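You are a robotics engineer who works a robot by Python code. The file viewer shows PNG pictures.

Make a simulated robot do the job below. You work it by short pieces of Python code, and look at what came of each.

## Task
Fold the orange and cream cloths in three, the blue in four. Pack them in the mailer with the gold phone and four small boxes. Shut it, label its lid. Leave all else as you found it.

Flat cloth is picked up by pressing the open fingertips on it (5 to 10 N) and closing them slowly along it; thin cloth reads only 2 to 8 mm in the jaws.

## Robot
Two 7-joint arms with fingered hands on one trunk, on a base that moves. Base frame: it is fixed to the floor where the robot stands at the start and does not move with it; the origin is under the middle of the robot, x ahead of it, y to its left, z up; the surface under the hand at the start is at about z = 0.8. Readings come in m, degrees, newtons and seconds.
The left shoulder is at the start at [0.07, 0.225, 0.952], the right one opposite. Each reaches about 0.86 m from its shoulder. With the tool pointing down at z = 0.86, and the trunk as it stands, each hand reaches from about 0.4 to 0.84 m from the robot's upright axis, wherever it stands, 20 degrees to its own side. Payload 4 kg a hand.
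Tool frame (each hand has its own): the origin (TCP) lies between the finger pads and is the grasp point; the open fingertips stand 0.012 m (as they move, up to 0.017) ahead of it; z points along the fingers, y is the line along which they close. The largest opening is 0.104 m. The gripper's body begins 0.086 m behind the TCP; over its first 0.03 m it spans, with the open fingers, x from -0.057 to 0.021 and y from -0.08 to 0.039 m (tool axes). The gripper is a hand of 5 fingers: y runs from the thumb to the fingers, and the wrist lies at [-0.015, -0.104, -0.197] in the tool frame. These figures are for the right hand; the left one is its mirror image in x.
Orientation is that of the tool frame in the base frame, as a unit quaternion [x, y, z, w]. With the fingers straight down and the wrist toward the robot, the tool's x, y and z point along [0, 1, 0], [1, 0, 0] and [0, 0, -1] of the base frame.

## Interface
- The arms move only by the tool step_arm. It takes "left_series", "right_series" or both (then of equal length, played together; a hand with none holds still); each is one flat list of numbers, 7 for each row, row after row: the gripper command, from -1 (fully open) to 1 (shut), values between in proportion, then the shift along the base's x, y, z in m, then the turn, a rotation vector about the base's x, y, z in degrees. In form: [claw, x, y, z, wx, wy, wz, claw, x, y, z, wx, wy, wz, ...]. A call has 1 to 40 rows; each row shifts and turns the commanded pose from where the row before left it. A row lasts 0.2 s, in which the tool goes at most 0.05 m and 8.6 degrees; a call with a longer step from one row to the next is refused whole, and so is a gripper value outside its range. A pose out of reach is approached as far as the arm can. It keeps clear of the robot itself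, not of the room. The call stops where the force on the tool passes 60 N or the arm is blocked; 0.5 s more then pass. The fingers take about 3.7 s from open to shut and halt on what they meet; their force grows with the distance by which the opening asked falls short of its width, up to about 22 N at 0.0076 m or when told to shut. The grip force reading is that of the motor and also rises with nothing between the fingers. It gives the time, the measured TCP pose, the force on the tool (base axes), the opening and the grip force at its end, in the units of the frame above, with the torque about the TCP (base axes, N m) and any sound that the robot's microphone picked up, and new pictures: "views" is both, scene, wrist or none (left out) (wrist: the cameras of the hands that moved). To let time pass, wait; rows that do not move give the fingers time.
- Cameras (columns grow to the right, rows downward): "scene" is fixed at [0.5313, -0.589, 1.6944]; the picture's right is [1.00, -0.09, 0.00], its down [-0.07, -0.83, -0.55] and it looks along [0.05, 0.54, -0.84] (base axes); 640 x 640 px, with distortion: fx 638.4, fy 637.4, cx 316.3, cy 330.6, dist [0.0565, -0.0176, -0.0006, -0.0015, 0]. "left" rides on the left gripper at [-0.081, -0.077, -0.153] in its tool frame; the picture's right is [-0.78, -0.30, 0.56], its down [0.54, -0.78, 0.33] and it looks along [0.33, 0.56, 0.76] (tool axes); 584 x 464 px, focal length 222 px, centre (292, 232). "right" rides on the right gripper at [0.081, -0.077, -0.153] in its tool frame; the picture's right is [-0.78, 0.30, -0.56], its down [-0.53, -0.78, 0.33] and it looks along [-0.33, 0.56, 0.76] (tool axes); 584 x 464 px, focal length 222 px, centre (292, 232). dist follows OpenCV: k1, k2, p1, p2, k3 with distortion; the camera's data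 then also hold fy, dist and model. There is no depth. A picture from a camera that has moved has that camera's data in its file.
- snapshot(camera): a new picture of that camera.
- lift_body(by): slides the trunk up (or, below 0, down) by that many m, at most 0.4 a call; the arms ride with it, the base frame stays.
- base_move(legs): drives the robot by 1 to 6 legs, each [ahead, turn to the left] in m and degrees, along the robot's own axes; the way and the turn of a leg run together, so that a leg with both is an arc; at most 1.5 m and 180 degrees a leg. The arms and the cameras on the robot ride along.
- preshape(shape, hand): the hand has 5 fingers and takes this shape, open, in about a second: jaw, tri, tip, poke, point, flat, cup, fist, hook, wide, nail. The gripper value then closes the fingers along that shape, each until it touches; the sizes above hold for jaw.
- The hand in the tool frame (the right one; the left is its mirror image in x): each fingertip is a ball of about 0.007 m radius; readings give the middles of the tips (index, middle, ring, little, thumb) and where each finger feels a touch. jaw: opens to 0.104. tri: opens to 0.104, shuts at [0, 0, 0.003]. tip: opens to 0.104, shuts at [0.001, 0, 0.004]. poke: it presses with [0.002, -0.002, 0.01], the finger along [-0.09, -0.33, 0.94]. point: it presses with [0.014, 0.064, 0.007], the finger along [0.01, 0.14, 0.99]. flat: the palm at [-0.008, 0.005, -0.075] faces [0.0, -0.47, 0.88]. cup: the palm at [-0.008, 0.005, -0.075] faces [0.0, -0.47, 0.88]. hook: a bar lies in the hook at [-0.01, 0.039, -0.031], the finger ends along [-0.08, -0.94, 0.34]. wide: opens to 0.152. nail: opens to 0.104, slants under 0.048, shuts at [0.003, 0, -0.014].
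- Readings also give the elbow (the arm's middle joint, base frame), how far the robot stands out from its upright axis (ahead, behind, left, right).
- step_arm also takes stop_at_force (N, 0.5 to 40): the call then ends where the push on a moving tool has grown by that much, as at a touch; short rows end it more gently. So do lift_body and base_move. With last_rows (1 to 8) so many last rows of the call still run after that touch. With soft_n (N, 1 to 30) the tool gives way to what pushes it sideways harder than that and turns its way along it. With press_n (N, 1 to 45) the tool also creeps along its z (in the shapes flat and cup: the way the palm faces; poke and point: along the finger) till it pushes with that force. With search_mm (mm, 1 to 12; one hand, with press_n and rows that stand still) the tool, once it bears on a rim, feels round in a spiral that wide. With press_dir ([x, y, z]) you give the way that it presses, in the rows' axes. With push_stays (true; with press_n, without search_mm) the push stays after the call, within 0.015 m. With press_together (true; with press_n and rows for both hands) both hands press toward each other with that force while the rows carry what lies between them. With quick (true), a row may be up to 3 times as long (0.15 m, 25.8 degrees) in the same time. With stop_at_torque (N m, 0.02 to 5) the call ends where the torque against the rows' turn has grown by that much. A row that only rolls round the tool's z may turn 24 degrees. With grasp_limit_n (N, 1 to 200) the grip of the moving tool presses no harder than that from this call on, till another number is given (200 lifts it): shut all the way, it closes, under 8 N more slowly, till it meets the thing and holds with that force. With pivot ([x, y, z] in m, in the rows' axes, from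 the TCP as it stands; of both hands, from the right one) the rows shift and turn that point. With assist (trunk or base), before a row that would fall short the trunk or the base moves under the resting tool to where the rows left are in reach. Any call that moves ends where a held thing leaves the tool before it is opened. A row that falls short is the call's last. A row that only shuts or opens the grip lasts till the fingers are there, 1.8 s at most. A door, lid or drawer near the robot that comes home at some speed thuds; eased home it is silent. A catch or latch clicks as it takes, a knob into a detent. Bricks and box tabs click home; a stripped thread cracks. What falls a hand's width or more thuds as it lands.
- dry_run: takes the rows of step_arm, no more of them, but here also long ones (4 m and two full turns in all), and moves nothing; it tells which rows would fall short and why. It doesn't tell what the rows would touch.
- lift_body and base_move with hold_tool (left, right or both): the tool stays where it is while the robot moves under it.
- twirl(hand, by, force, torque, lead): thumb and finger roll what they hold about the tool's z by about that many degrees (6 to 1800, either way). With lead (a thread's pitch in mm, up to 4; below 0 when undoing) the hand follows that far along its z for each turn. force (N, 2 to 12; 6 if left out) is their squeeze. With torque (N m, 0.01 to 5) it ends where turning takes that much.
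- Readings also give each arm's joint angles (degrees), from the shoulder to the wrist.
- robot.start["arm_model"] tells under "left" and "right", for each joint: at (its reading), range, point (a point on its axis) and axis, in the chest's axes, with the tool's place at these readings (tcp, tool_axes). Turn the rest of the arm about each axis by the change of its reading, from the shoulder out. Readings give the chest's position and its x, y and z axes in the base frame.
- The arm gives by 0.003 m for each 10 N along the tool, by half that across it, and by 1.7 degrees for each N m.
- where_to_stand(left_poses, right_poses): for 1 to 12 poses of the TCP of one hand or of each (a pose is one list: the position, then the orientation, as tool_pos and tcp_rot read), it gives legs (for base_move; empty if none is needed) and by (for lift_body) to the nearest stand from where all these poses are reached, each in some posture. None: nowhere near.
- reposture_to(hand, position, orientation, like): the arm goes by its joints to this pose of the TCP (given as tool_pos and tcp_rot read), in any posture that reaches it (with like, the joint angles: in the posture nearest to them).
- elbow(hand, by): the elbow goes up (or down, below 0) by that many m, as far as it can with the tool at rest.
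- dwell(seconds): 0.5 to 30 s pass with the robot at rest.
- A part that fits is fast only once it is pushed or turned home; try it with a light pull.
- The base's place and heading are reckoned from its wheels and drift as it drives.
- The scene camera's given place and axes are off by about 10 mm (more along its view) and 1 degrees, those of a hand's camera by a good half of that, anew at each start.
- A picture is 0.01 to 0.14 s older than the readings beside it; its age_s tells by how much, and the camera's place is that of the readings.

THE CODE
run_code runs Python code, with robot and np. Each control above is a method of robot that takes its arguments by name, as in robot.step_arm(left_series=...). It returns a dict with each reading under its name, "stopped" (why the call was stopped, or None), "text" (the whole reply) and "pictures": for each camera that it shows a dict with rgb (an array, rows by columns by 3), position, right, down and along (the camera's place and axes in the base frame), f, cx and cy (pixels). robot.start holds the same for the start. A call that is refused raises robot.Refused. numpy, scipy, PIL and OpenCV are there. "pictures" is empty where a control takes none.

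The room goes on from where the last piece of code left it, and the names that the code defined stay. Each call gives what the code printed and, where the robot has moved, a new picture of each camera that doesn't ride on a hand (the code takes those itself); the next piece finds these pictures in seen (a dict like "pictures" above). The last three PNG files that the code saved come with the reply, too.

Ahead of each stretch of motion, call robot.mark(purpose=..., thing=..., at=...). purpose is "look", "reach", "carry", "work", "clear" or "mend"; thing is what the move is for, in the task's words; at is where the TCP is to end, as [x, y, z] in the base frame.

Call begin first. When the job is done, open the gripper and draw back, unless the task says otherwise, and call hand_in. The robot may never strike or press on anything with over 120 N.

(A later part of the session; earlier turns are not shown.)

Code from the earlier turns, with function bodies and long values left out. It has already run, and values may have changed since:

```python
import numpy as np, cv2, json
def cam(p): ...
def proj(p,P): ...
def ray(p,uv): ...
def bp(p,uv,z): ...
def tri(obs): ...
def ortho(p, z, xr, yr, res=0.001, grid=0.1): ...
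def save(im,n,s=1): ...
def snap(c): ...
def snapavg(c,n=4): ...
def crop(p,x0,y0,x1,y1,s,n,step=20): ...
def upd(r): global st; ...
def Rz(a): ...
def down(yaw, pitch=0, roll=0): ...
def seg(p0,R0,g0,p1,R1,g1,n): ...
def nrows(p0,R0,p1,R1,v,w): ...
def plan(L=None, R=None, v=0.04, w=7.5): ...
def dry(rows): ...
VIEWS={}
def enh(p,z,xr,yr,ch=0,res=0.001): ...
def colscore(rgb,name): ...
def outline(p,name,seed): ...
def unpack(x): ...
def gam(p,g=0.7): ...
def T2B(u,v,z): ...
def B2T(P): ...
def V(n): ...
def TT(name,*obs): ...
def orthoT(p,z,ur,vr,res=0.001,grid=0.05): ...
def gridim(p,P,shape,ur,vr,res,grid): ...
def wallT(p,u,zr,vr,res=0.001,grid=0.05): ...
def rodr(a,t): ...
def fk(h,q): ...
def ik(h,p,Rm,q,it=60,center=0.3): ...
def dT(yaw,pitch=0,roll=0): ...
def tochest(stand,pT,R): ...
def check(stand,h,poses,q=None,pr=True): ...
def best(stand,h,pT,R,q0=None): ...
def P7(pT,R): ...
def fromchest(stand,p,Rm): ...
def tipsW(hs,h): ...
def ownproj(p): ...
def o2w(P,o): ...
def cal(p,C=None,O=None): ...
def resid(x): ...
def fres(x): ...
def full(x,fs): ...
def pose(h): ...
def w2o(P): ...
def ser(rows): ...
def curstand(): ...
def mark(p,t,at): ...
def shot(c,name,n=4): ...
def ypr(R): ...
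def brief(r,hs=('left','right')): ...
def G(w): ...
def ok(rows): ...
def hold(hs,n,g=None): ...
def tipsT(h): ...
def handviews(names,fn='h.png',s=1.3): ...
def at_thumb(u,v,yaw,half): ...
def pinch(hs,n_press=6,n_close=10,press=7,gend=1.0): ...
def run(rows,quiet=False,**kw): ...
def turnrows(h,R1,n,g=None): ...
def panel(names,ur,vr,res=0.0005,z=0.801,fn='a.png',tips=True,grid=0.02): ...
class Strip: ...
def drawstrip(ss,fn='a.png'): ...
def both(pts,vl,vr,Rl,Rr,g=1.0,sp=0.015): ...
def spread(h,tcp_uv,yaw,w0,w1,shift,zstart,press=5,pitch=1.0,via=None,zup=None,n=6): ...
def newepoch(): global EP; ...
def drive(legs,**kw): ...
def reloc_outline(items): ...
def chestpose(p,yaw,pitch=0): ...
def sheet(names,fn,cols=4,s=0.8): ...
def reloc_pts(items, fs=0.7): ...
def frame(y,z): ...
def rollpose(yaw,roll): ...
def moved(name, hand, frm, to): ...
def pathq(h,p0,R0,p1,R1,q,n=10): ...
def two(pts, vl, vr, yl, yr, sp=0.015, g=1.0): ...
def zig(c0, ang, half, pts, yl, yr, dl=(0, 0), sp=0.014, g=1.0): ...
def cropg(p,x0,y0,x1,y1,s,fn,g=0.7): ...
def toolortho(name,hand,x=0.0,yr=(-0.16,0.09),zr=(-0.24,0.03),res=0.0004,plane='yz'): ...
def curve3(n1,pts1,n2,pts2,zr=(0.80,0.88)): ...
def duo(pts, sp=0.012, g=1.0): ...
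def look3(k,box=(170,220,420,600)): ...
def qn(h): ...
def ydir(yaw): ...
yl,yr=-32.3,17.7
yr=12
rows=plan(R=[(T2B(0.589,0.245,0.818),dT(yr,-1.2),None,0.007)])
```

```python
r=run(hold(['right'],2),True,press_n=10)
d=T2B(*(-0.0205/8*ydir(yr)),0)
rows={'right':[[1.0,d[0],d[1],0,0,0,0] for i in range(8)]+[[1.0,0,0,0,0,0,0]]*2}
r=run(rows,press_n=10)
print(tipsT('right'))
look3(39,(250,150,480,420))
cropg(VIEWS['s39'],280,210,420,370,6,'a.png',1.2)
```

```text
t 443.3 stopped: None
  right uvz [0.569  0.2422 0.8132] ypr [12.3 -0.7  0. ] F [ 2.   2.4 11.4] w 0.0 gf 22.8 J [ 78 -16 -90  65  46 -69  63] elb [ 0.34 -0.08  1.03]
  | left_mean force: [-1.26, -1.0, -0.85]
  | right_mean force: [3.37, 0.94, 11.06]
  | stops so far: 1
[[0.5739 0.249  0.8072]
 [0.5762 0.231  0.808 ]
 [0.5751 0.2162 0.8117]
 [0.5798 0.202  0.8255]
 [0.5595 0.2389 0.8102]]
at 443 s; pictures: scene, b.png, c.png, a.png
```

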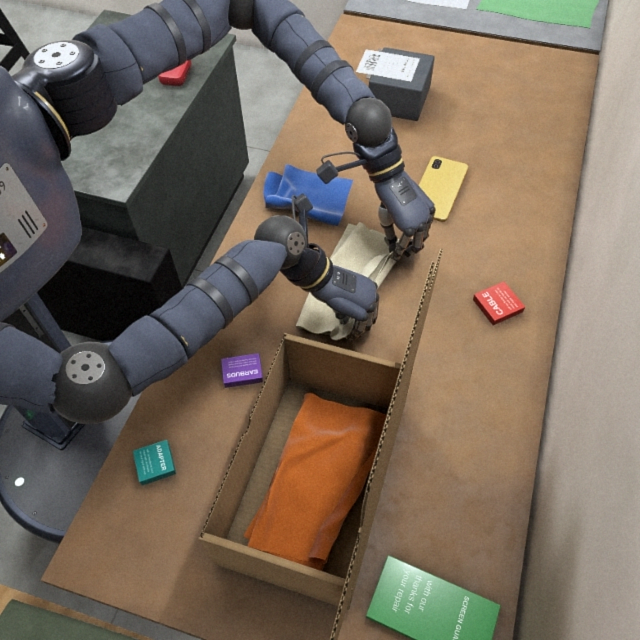

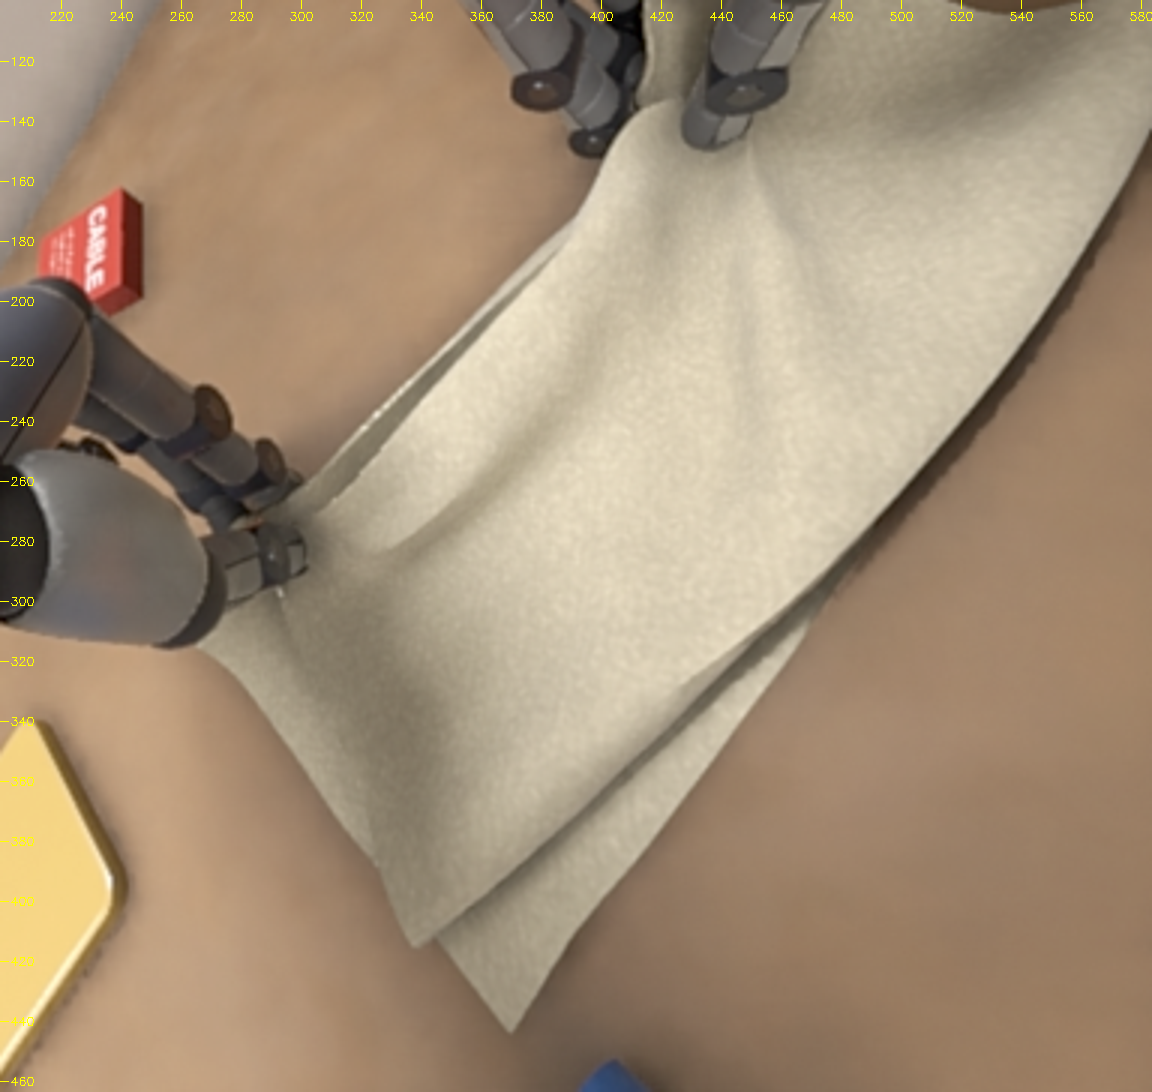

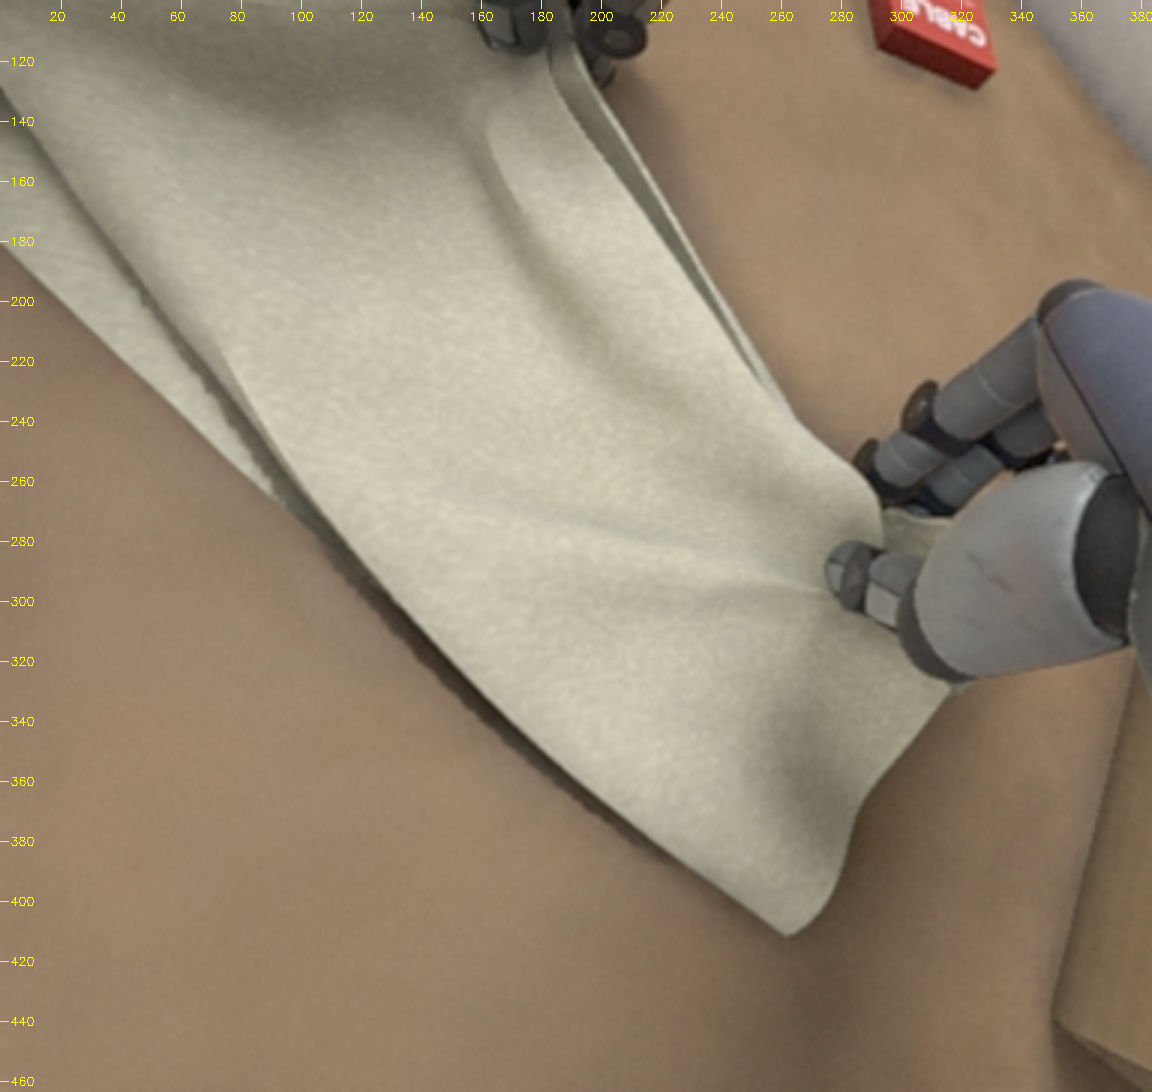

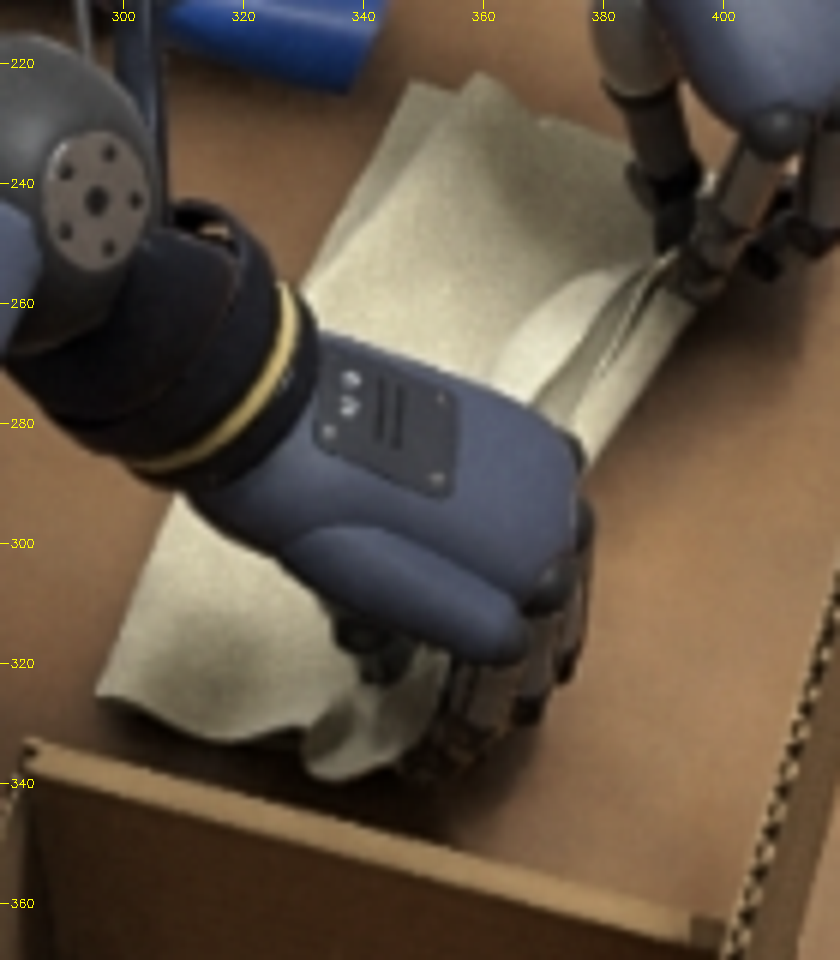

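```python
mark('carry','cream cloth',T2B(0.62,-0.03,0.835))
rows=plan(L=[(T2B(0.605,0.395,0.842),dT(-32,1),1.0,0.008),(T2B(0.572,0.397,0.897),dT(-32,3),1.0,0.012)],R=[(T2B(0.568,0.243,0.83),dT(12,0),1.0,0.008),(T2B(0.546,0.2435,0.882),dT(15,3),1.0,0.012)])
if ok(rows): r=run(rows)
look3(40,(250,150,480,420))
cropg(VIEWS['s40'],270,190,410,370,6,'a.png',1.2)
```

```text
t 445.6 stopped: None
  left uvz [0.5723 0.3967 0.8969] ypr [-32.    3.1  -0.1] F [-0.2 -4.4 -1.9] w 0.0 gf 22.0 J [  98   87 -100  111   86  -48    5] elb [0.22 0.64 1.1 ]
  right uvz [0.5455 0.2414 0.8775] ypr [14.7  2.5  0.2] F [ 0.   3.7 -0.9] w 0.0 gf 22.2 J [ 82 -12 -86  77  46 -75  66] elb [ 0.35 -0.1   1.05]
  | stops so far: 1
at 446 s; pictures: scene, b.png, c.png, a.png
```

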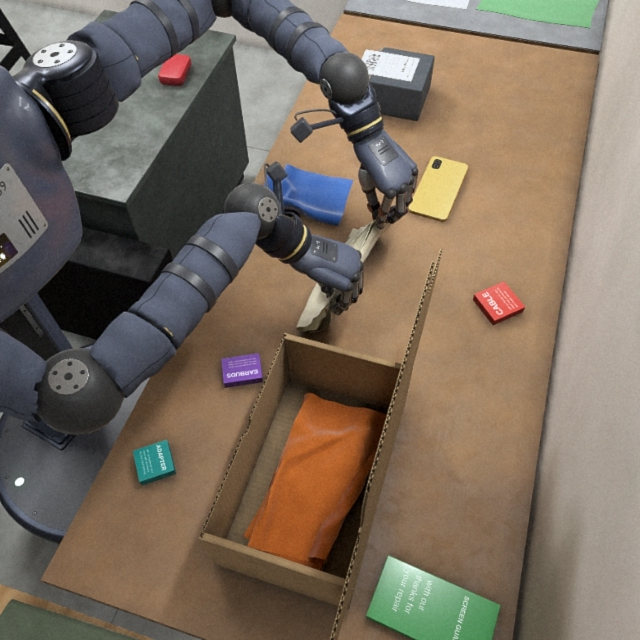

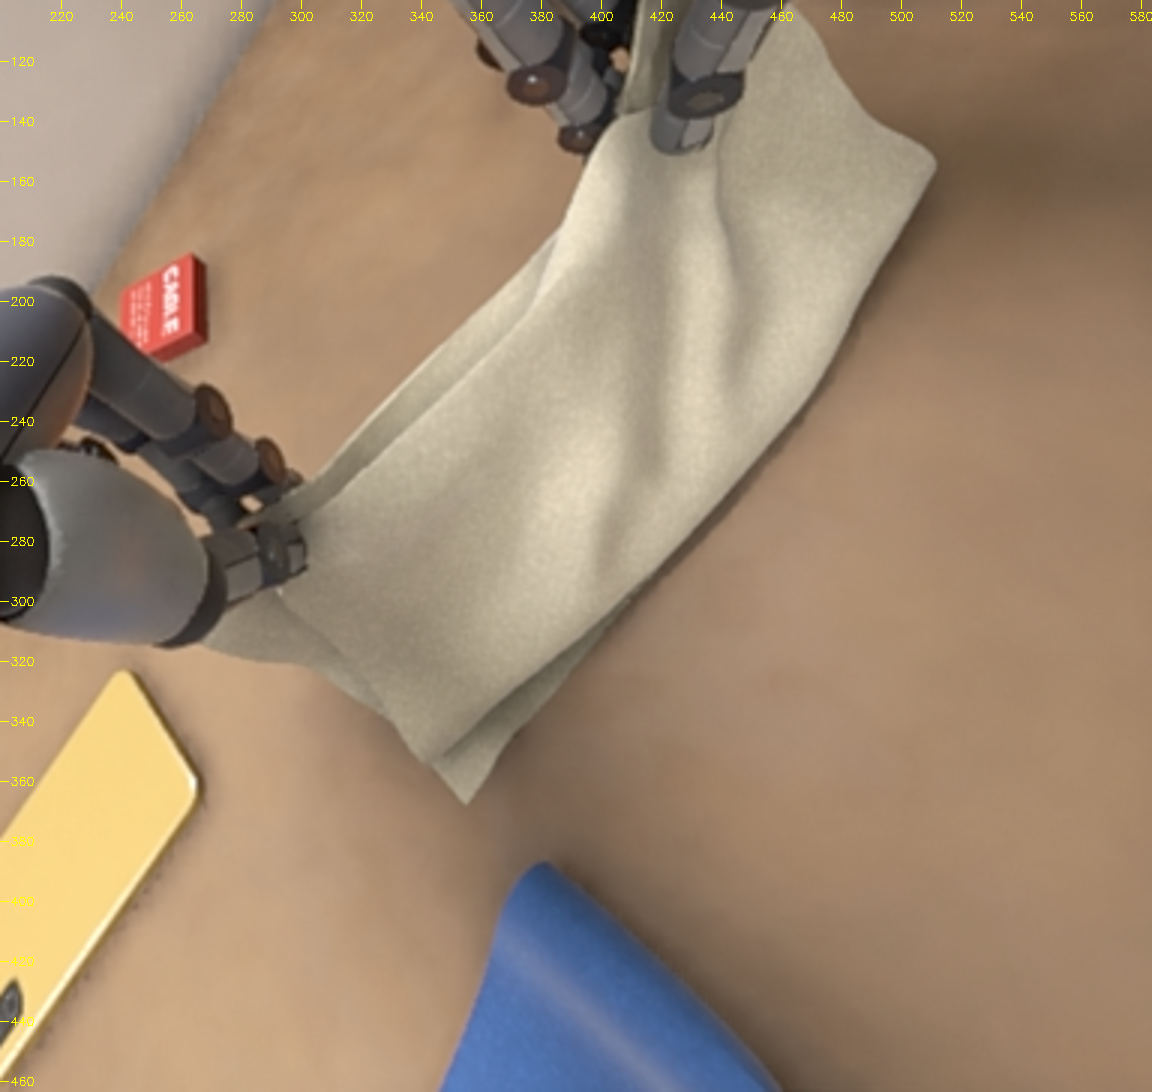

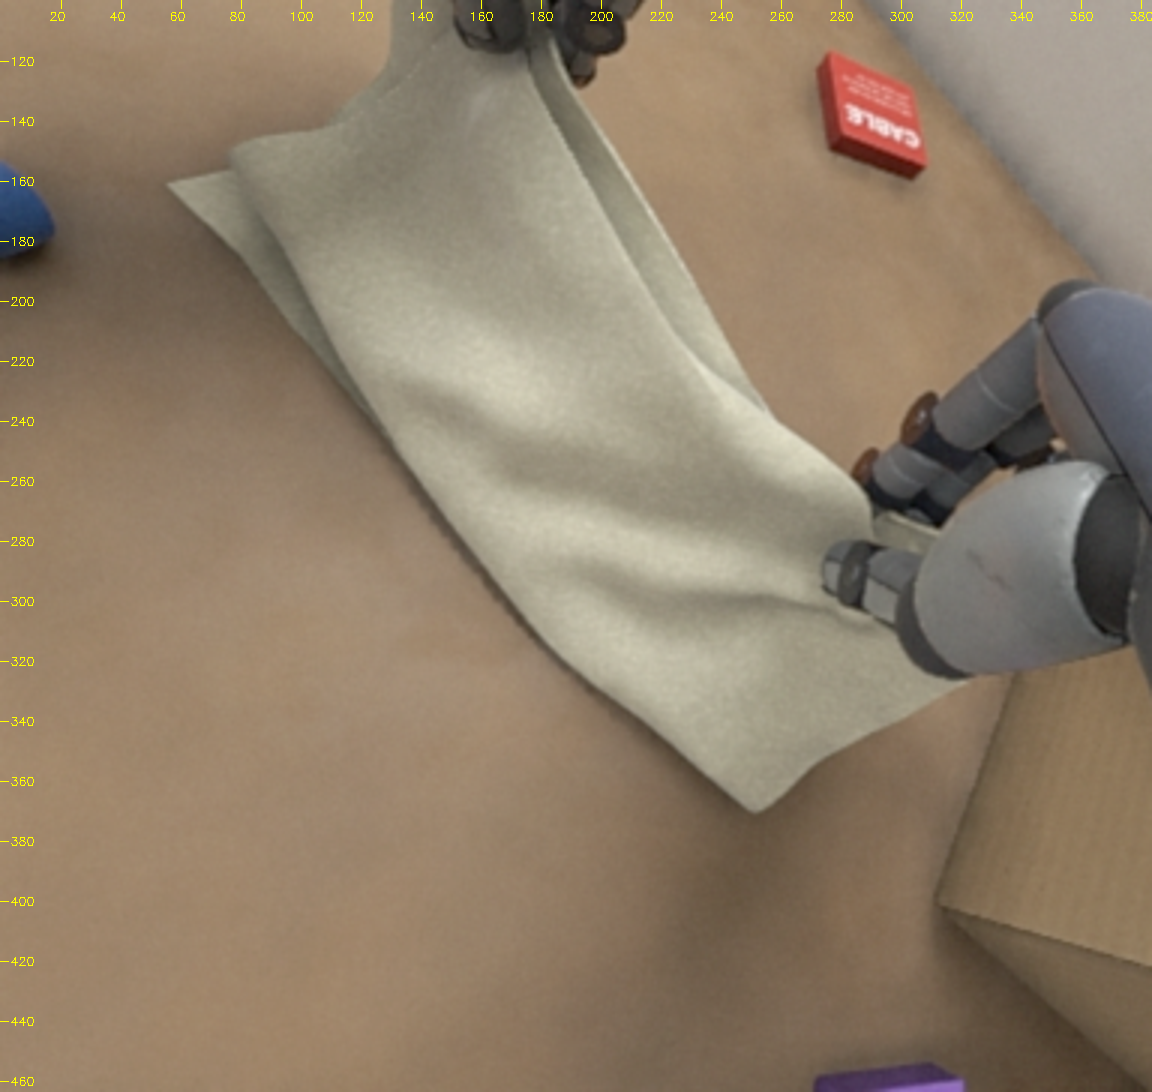

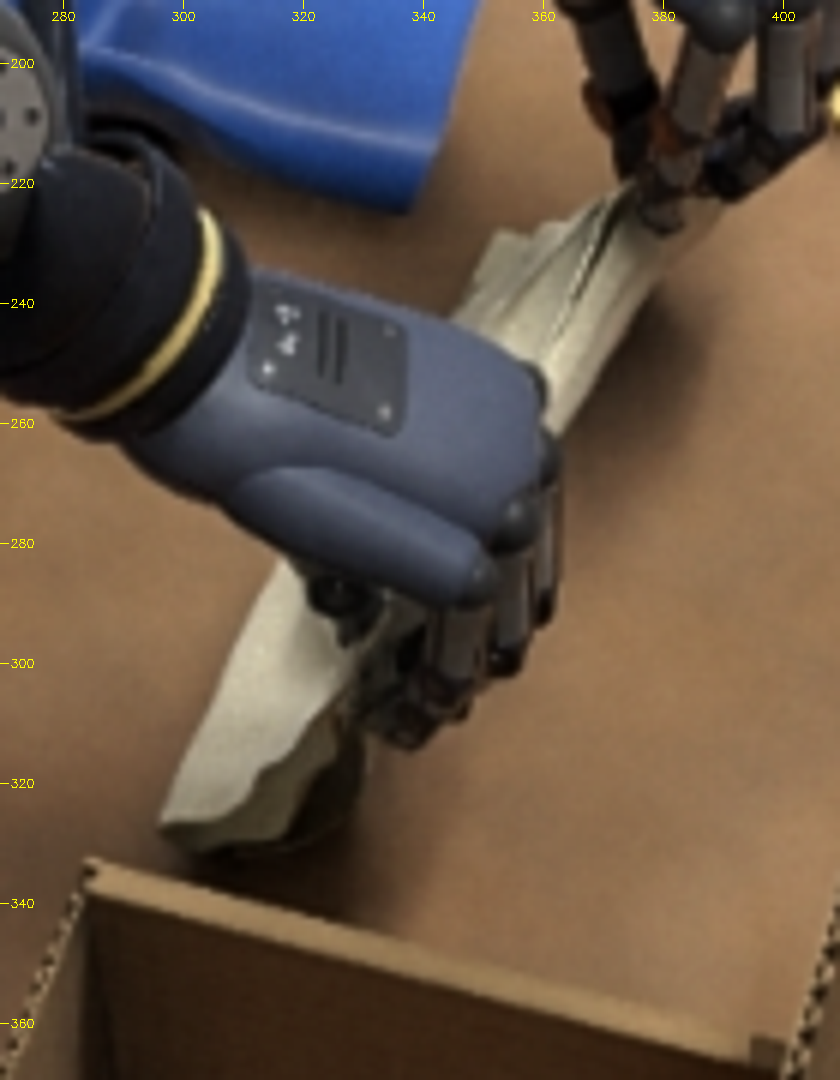

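```python
rows=duo([(0.555,0.535,0.95,-0.017,4,24,0.238,0.156,0.018),
          (0.550,0.540,1.04,-0.016,5,26,0.215,0.156,0.022),
          (0.545,0.540,1.075,-0.016,5,27,0.15,0.156,0.028),
          (0.540,0.540,1.075,-0.016,5,27,-0.06,0.156,0.03),
          (0.540,0.540,1.055,-0.016,5,27,-0.105,0.156,0.018),
          (0.540,0.540,1.00,-0.016,4,27,-0.110,0.156,0.015)])
print(len(rows['left']))
if ok(rows):
    r=run(rows)
    look3(41)
```

```text
26
t 451.4 stopped: None
  left uvz [0.5394 0.0452 1.0079] ypr [-26.9   4.3   0.1] F [-1.1 -2.3 -1.6] w 0.0 gf 22.6 J [110  32 -95 110  70 -72  68] elb [0.42 0.42 1.19]
  right uvz [ 0.5398 -0.1106  0.9911] ypr [26.8  4.1 -0. ] F [ 0.8 -0.2  1.3] w 0.0 gf 22.4 J [ 94  45 -80 102  82 -63  22] elb [ 0.22 -0.38  1.12]
  | stops so far: 1
at 452 s; pictures: scene, b.png, c.png, a.png
```

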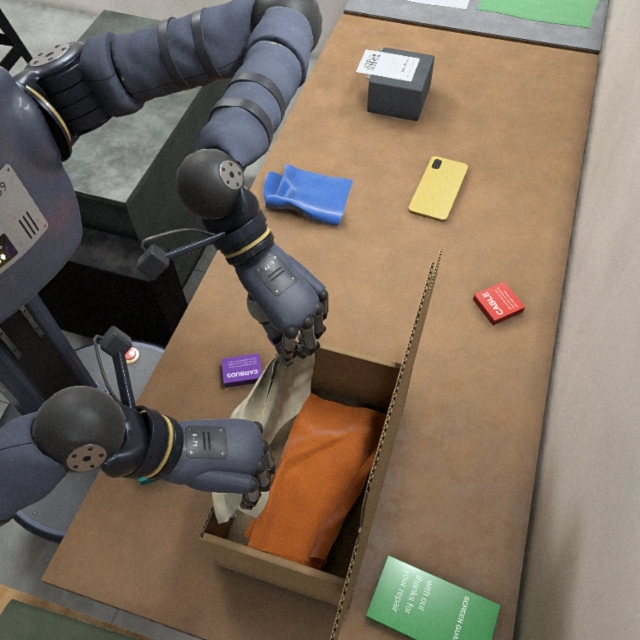

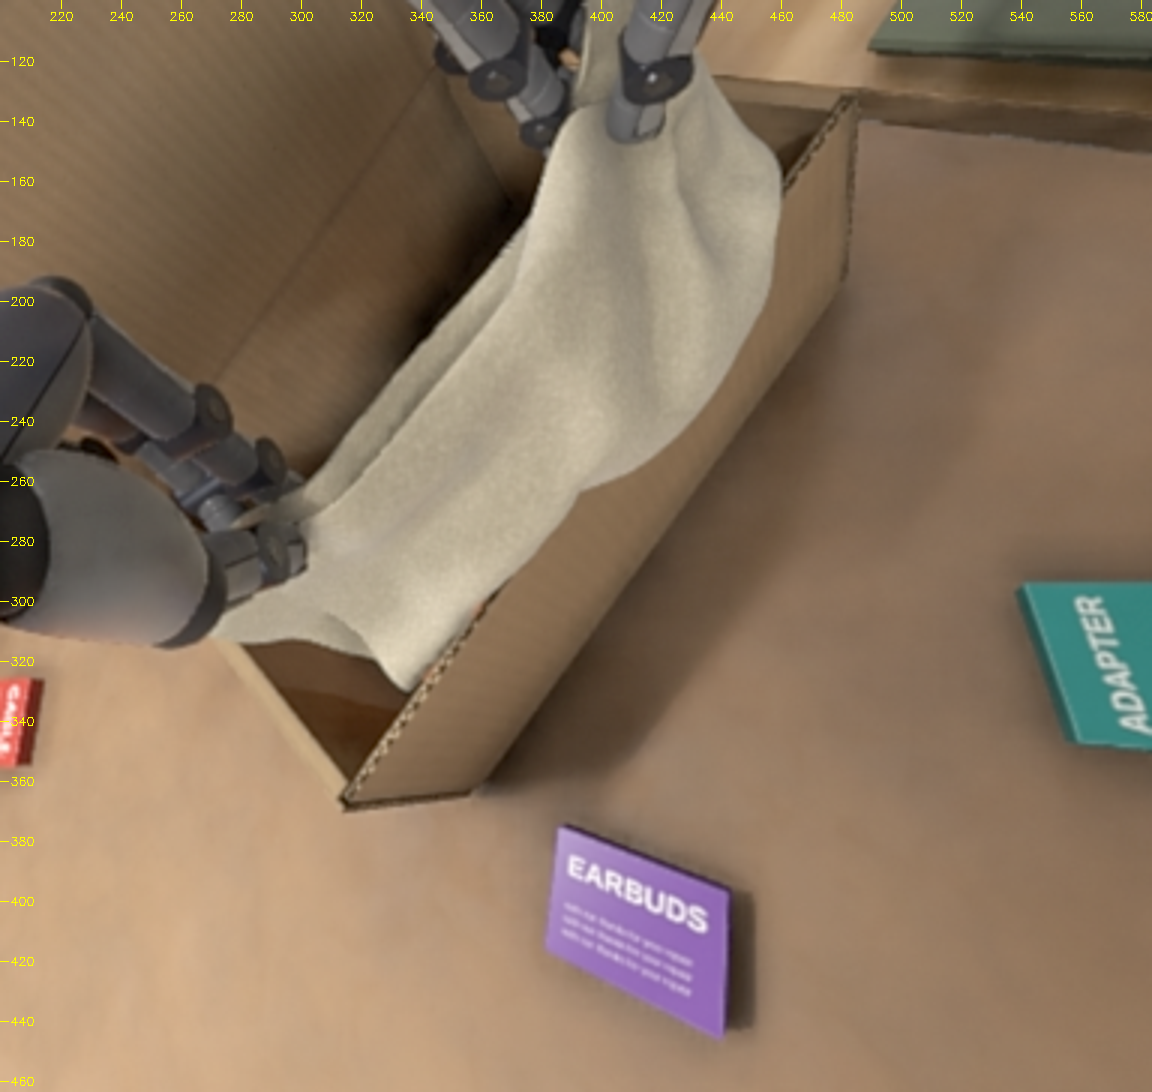

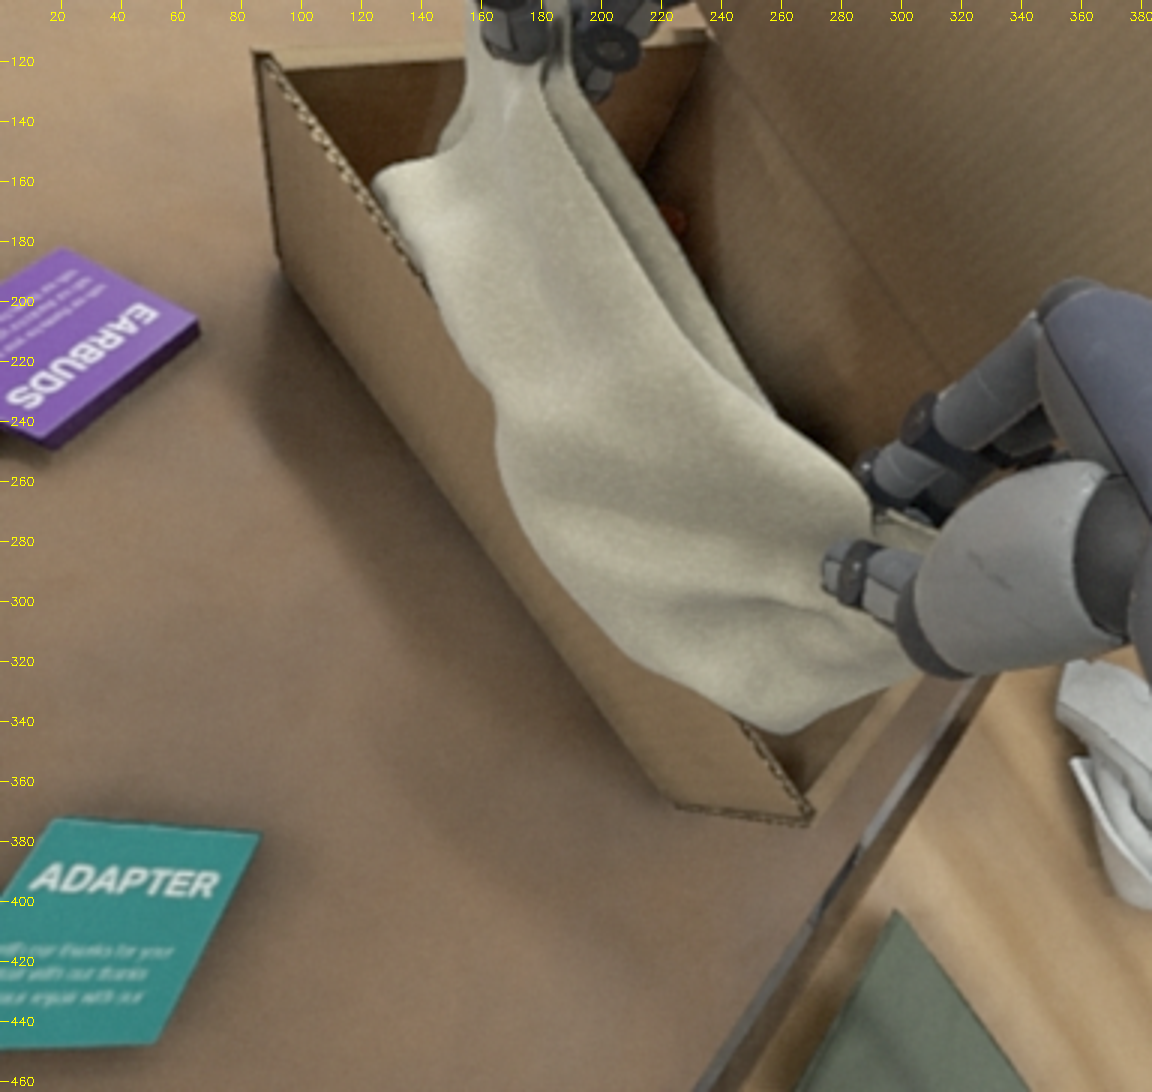

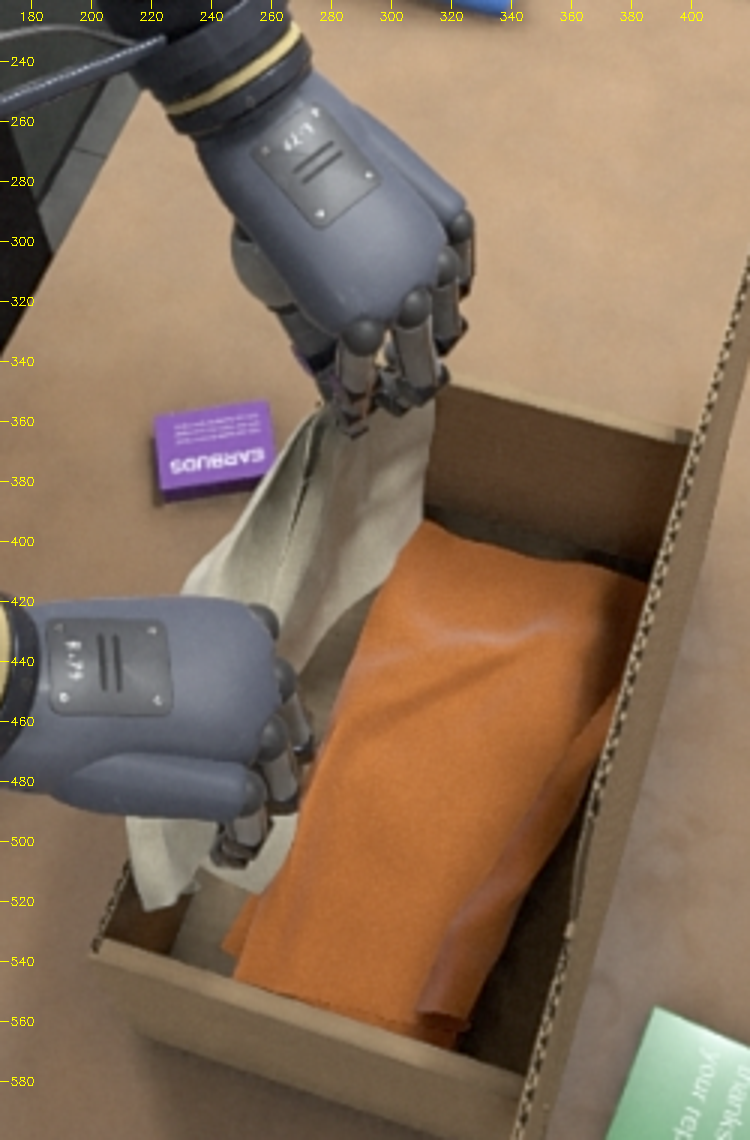

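```python
rows=duo([(0.528,0.528,1.052,-0.016,4,27,-0.107,0.155,0.018),
          (0.476,0.476,1.052,-0.016,0,27,-0.107,0.155,0.018),
          (0.478,0.478,1.00,-0.016,0,27,-0.107,0.155,0.015),
          (0.532,0.528,0.962,-0.012,2,28,-0.106,0.155,0.012),
          (0.567,0.558,0.92,-0.008,3,29,-0.106,0.155,0.010)])
print(len(rows['left']))
if ok(rows):
    r=run(rows)
    look3(42)
```

```text
23
t 456.9 stopped: None
  left uvz [0.5673 0.0485 0.9242] ypr [-29.2   2.9   0.2] F [-1.1  0.2 -0.8] w 0.0 gf 21.4 J [ 102   33 -100  107   62  -64   66] elb [0.43 0.42 1.15]
  right uvz [ 0.5577 -0.1057  0.9153] ypr [29.4  2.9 -0.2] F [-1.2  0.5  1.2] w 0.0 gf 22.0 J [ 87  42 -84  99  77 -56  18] elb [ 0.23 -0.37  1.08]
  | stops so far: 1
at 458 s; pictures: scene, b.png, c.png, a.png
```

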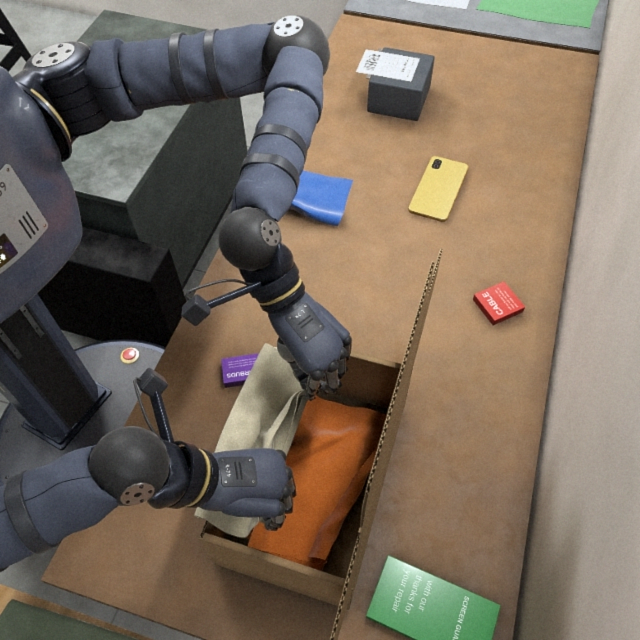

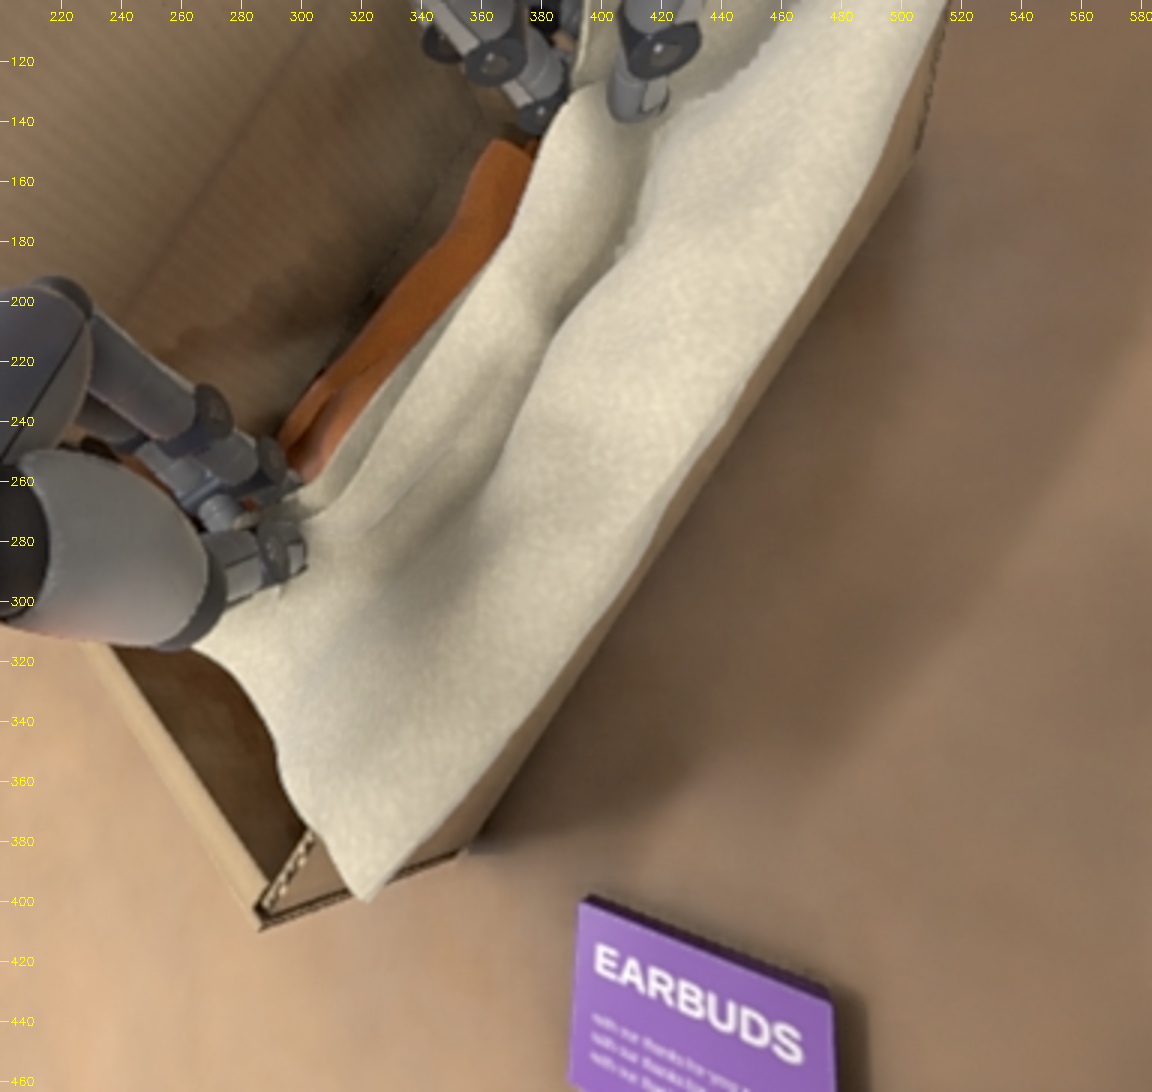

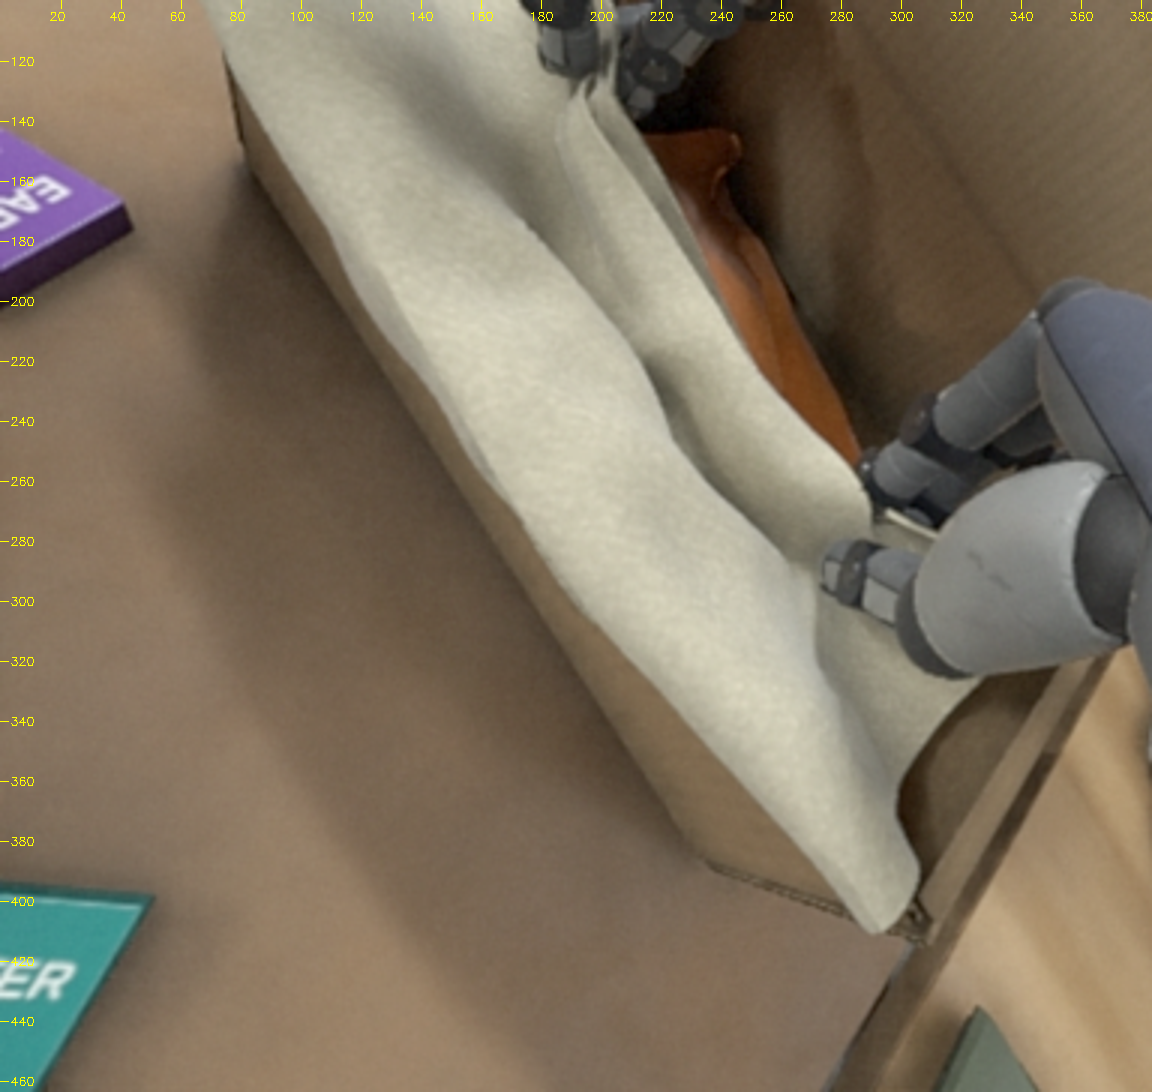

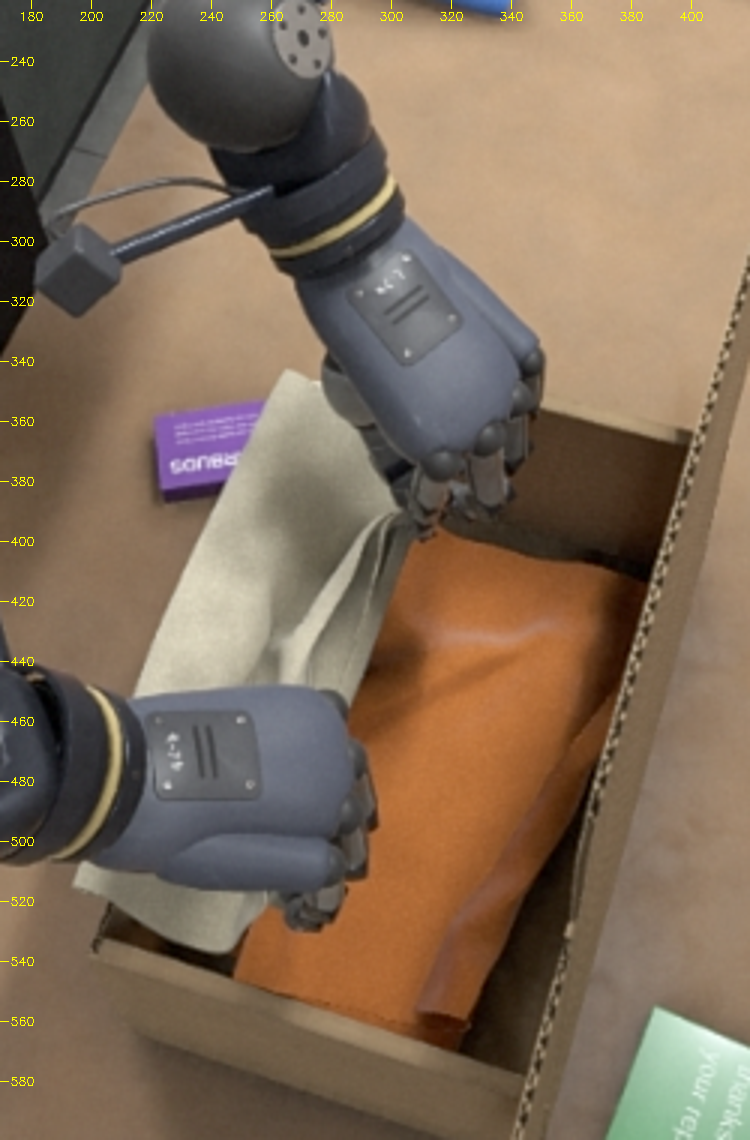

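```python
rows=duo([(0.606,0.595,0.882,-0.004,5,29,-0.106,0.155,0.008),
          (0.630,0.620,0.845,0.0,6,29,-0.106,0.155,0.007)])
if ok(rows):
    r=run(rows)
    look3(43)
```

```text
t 460.8 stopped: None
  left uvz [0.6298 0.0484 0.8448] ypr [-28.7   5.6   0. ] F [-0.7 -2.2  0.3] w 0.0 gf 22.2 J [  92   31 -104   95   52  -52   65] elb [0.44 0.41 1.1 ]
  right uvz [ 0.62   -0.1062  0.8456] ypr [29.3  5.9  0. ] F [-1.7  0.7  2.1] w 0.0 gf 21.7 J [ 80  35 -86  83  76 -45   9] elb [ 0.26 -0.34  1.05]
  | stops so far: 1
at 461 s; pictures: scene, b.png, c.png, a.png
```

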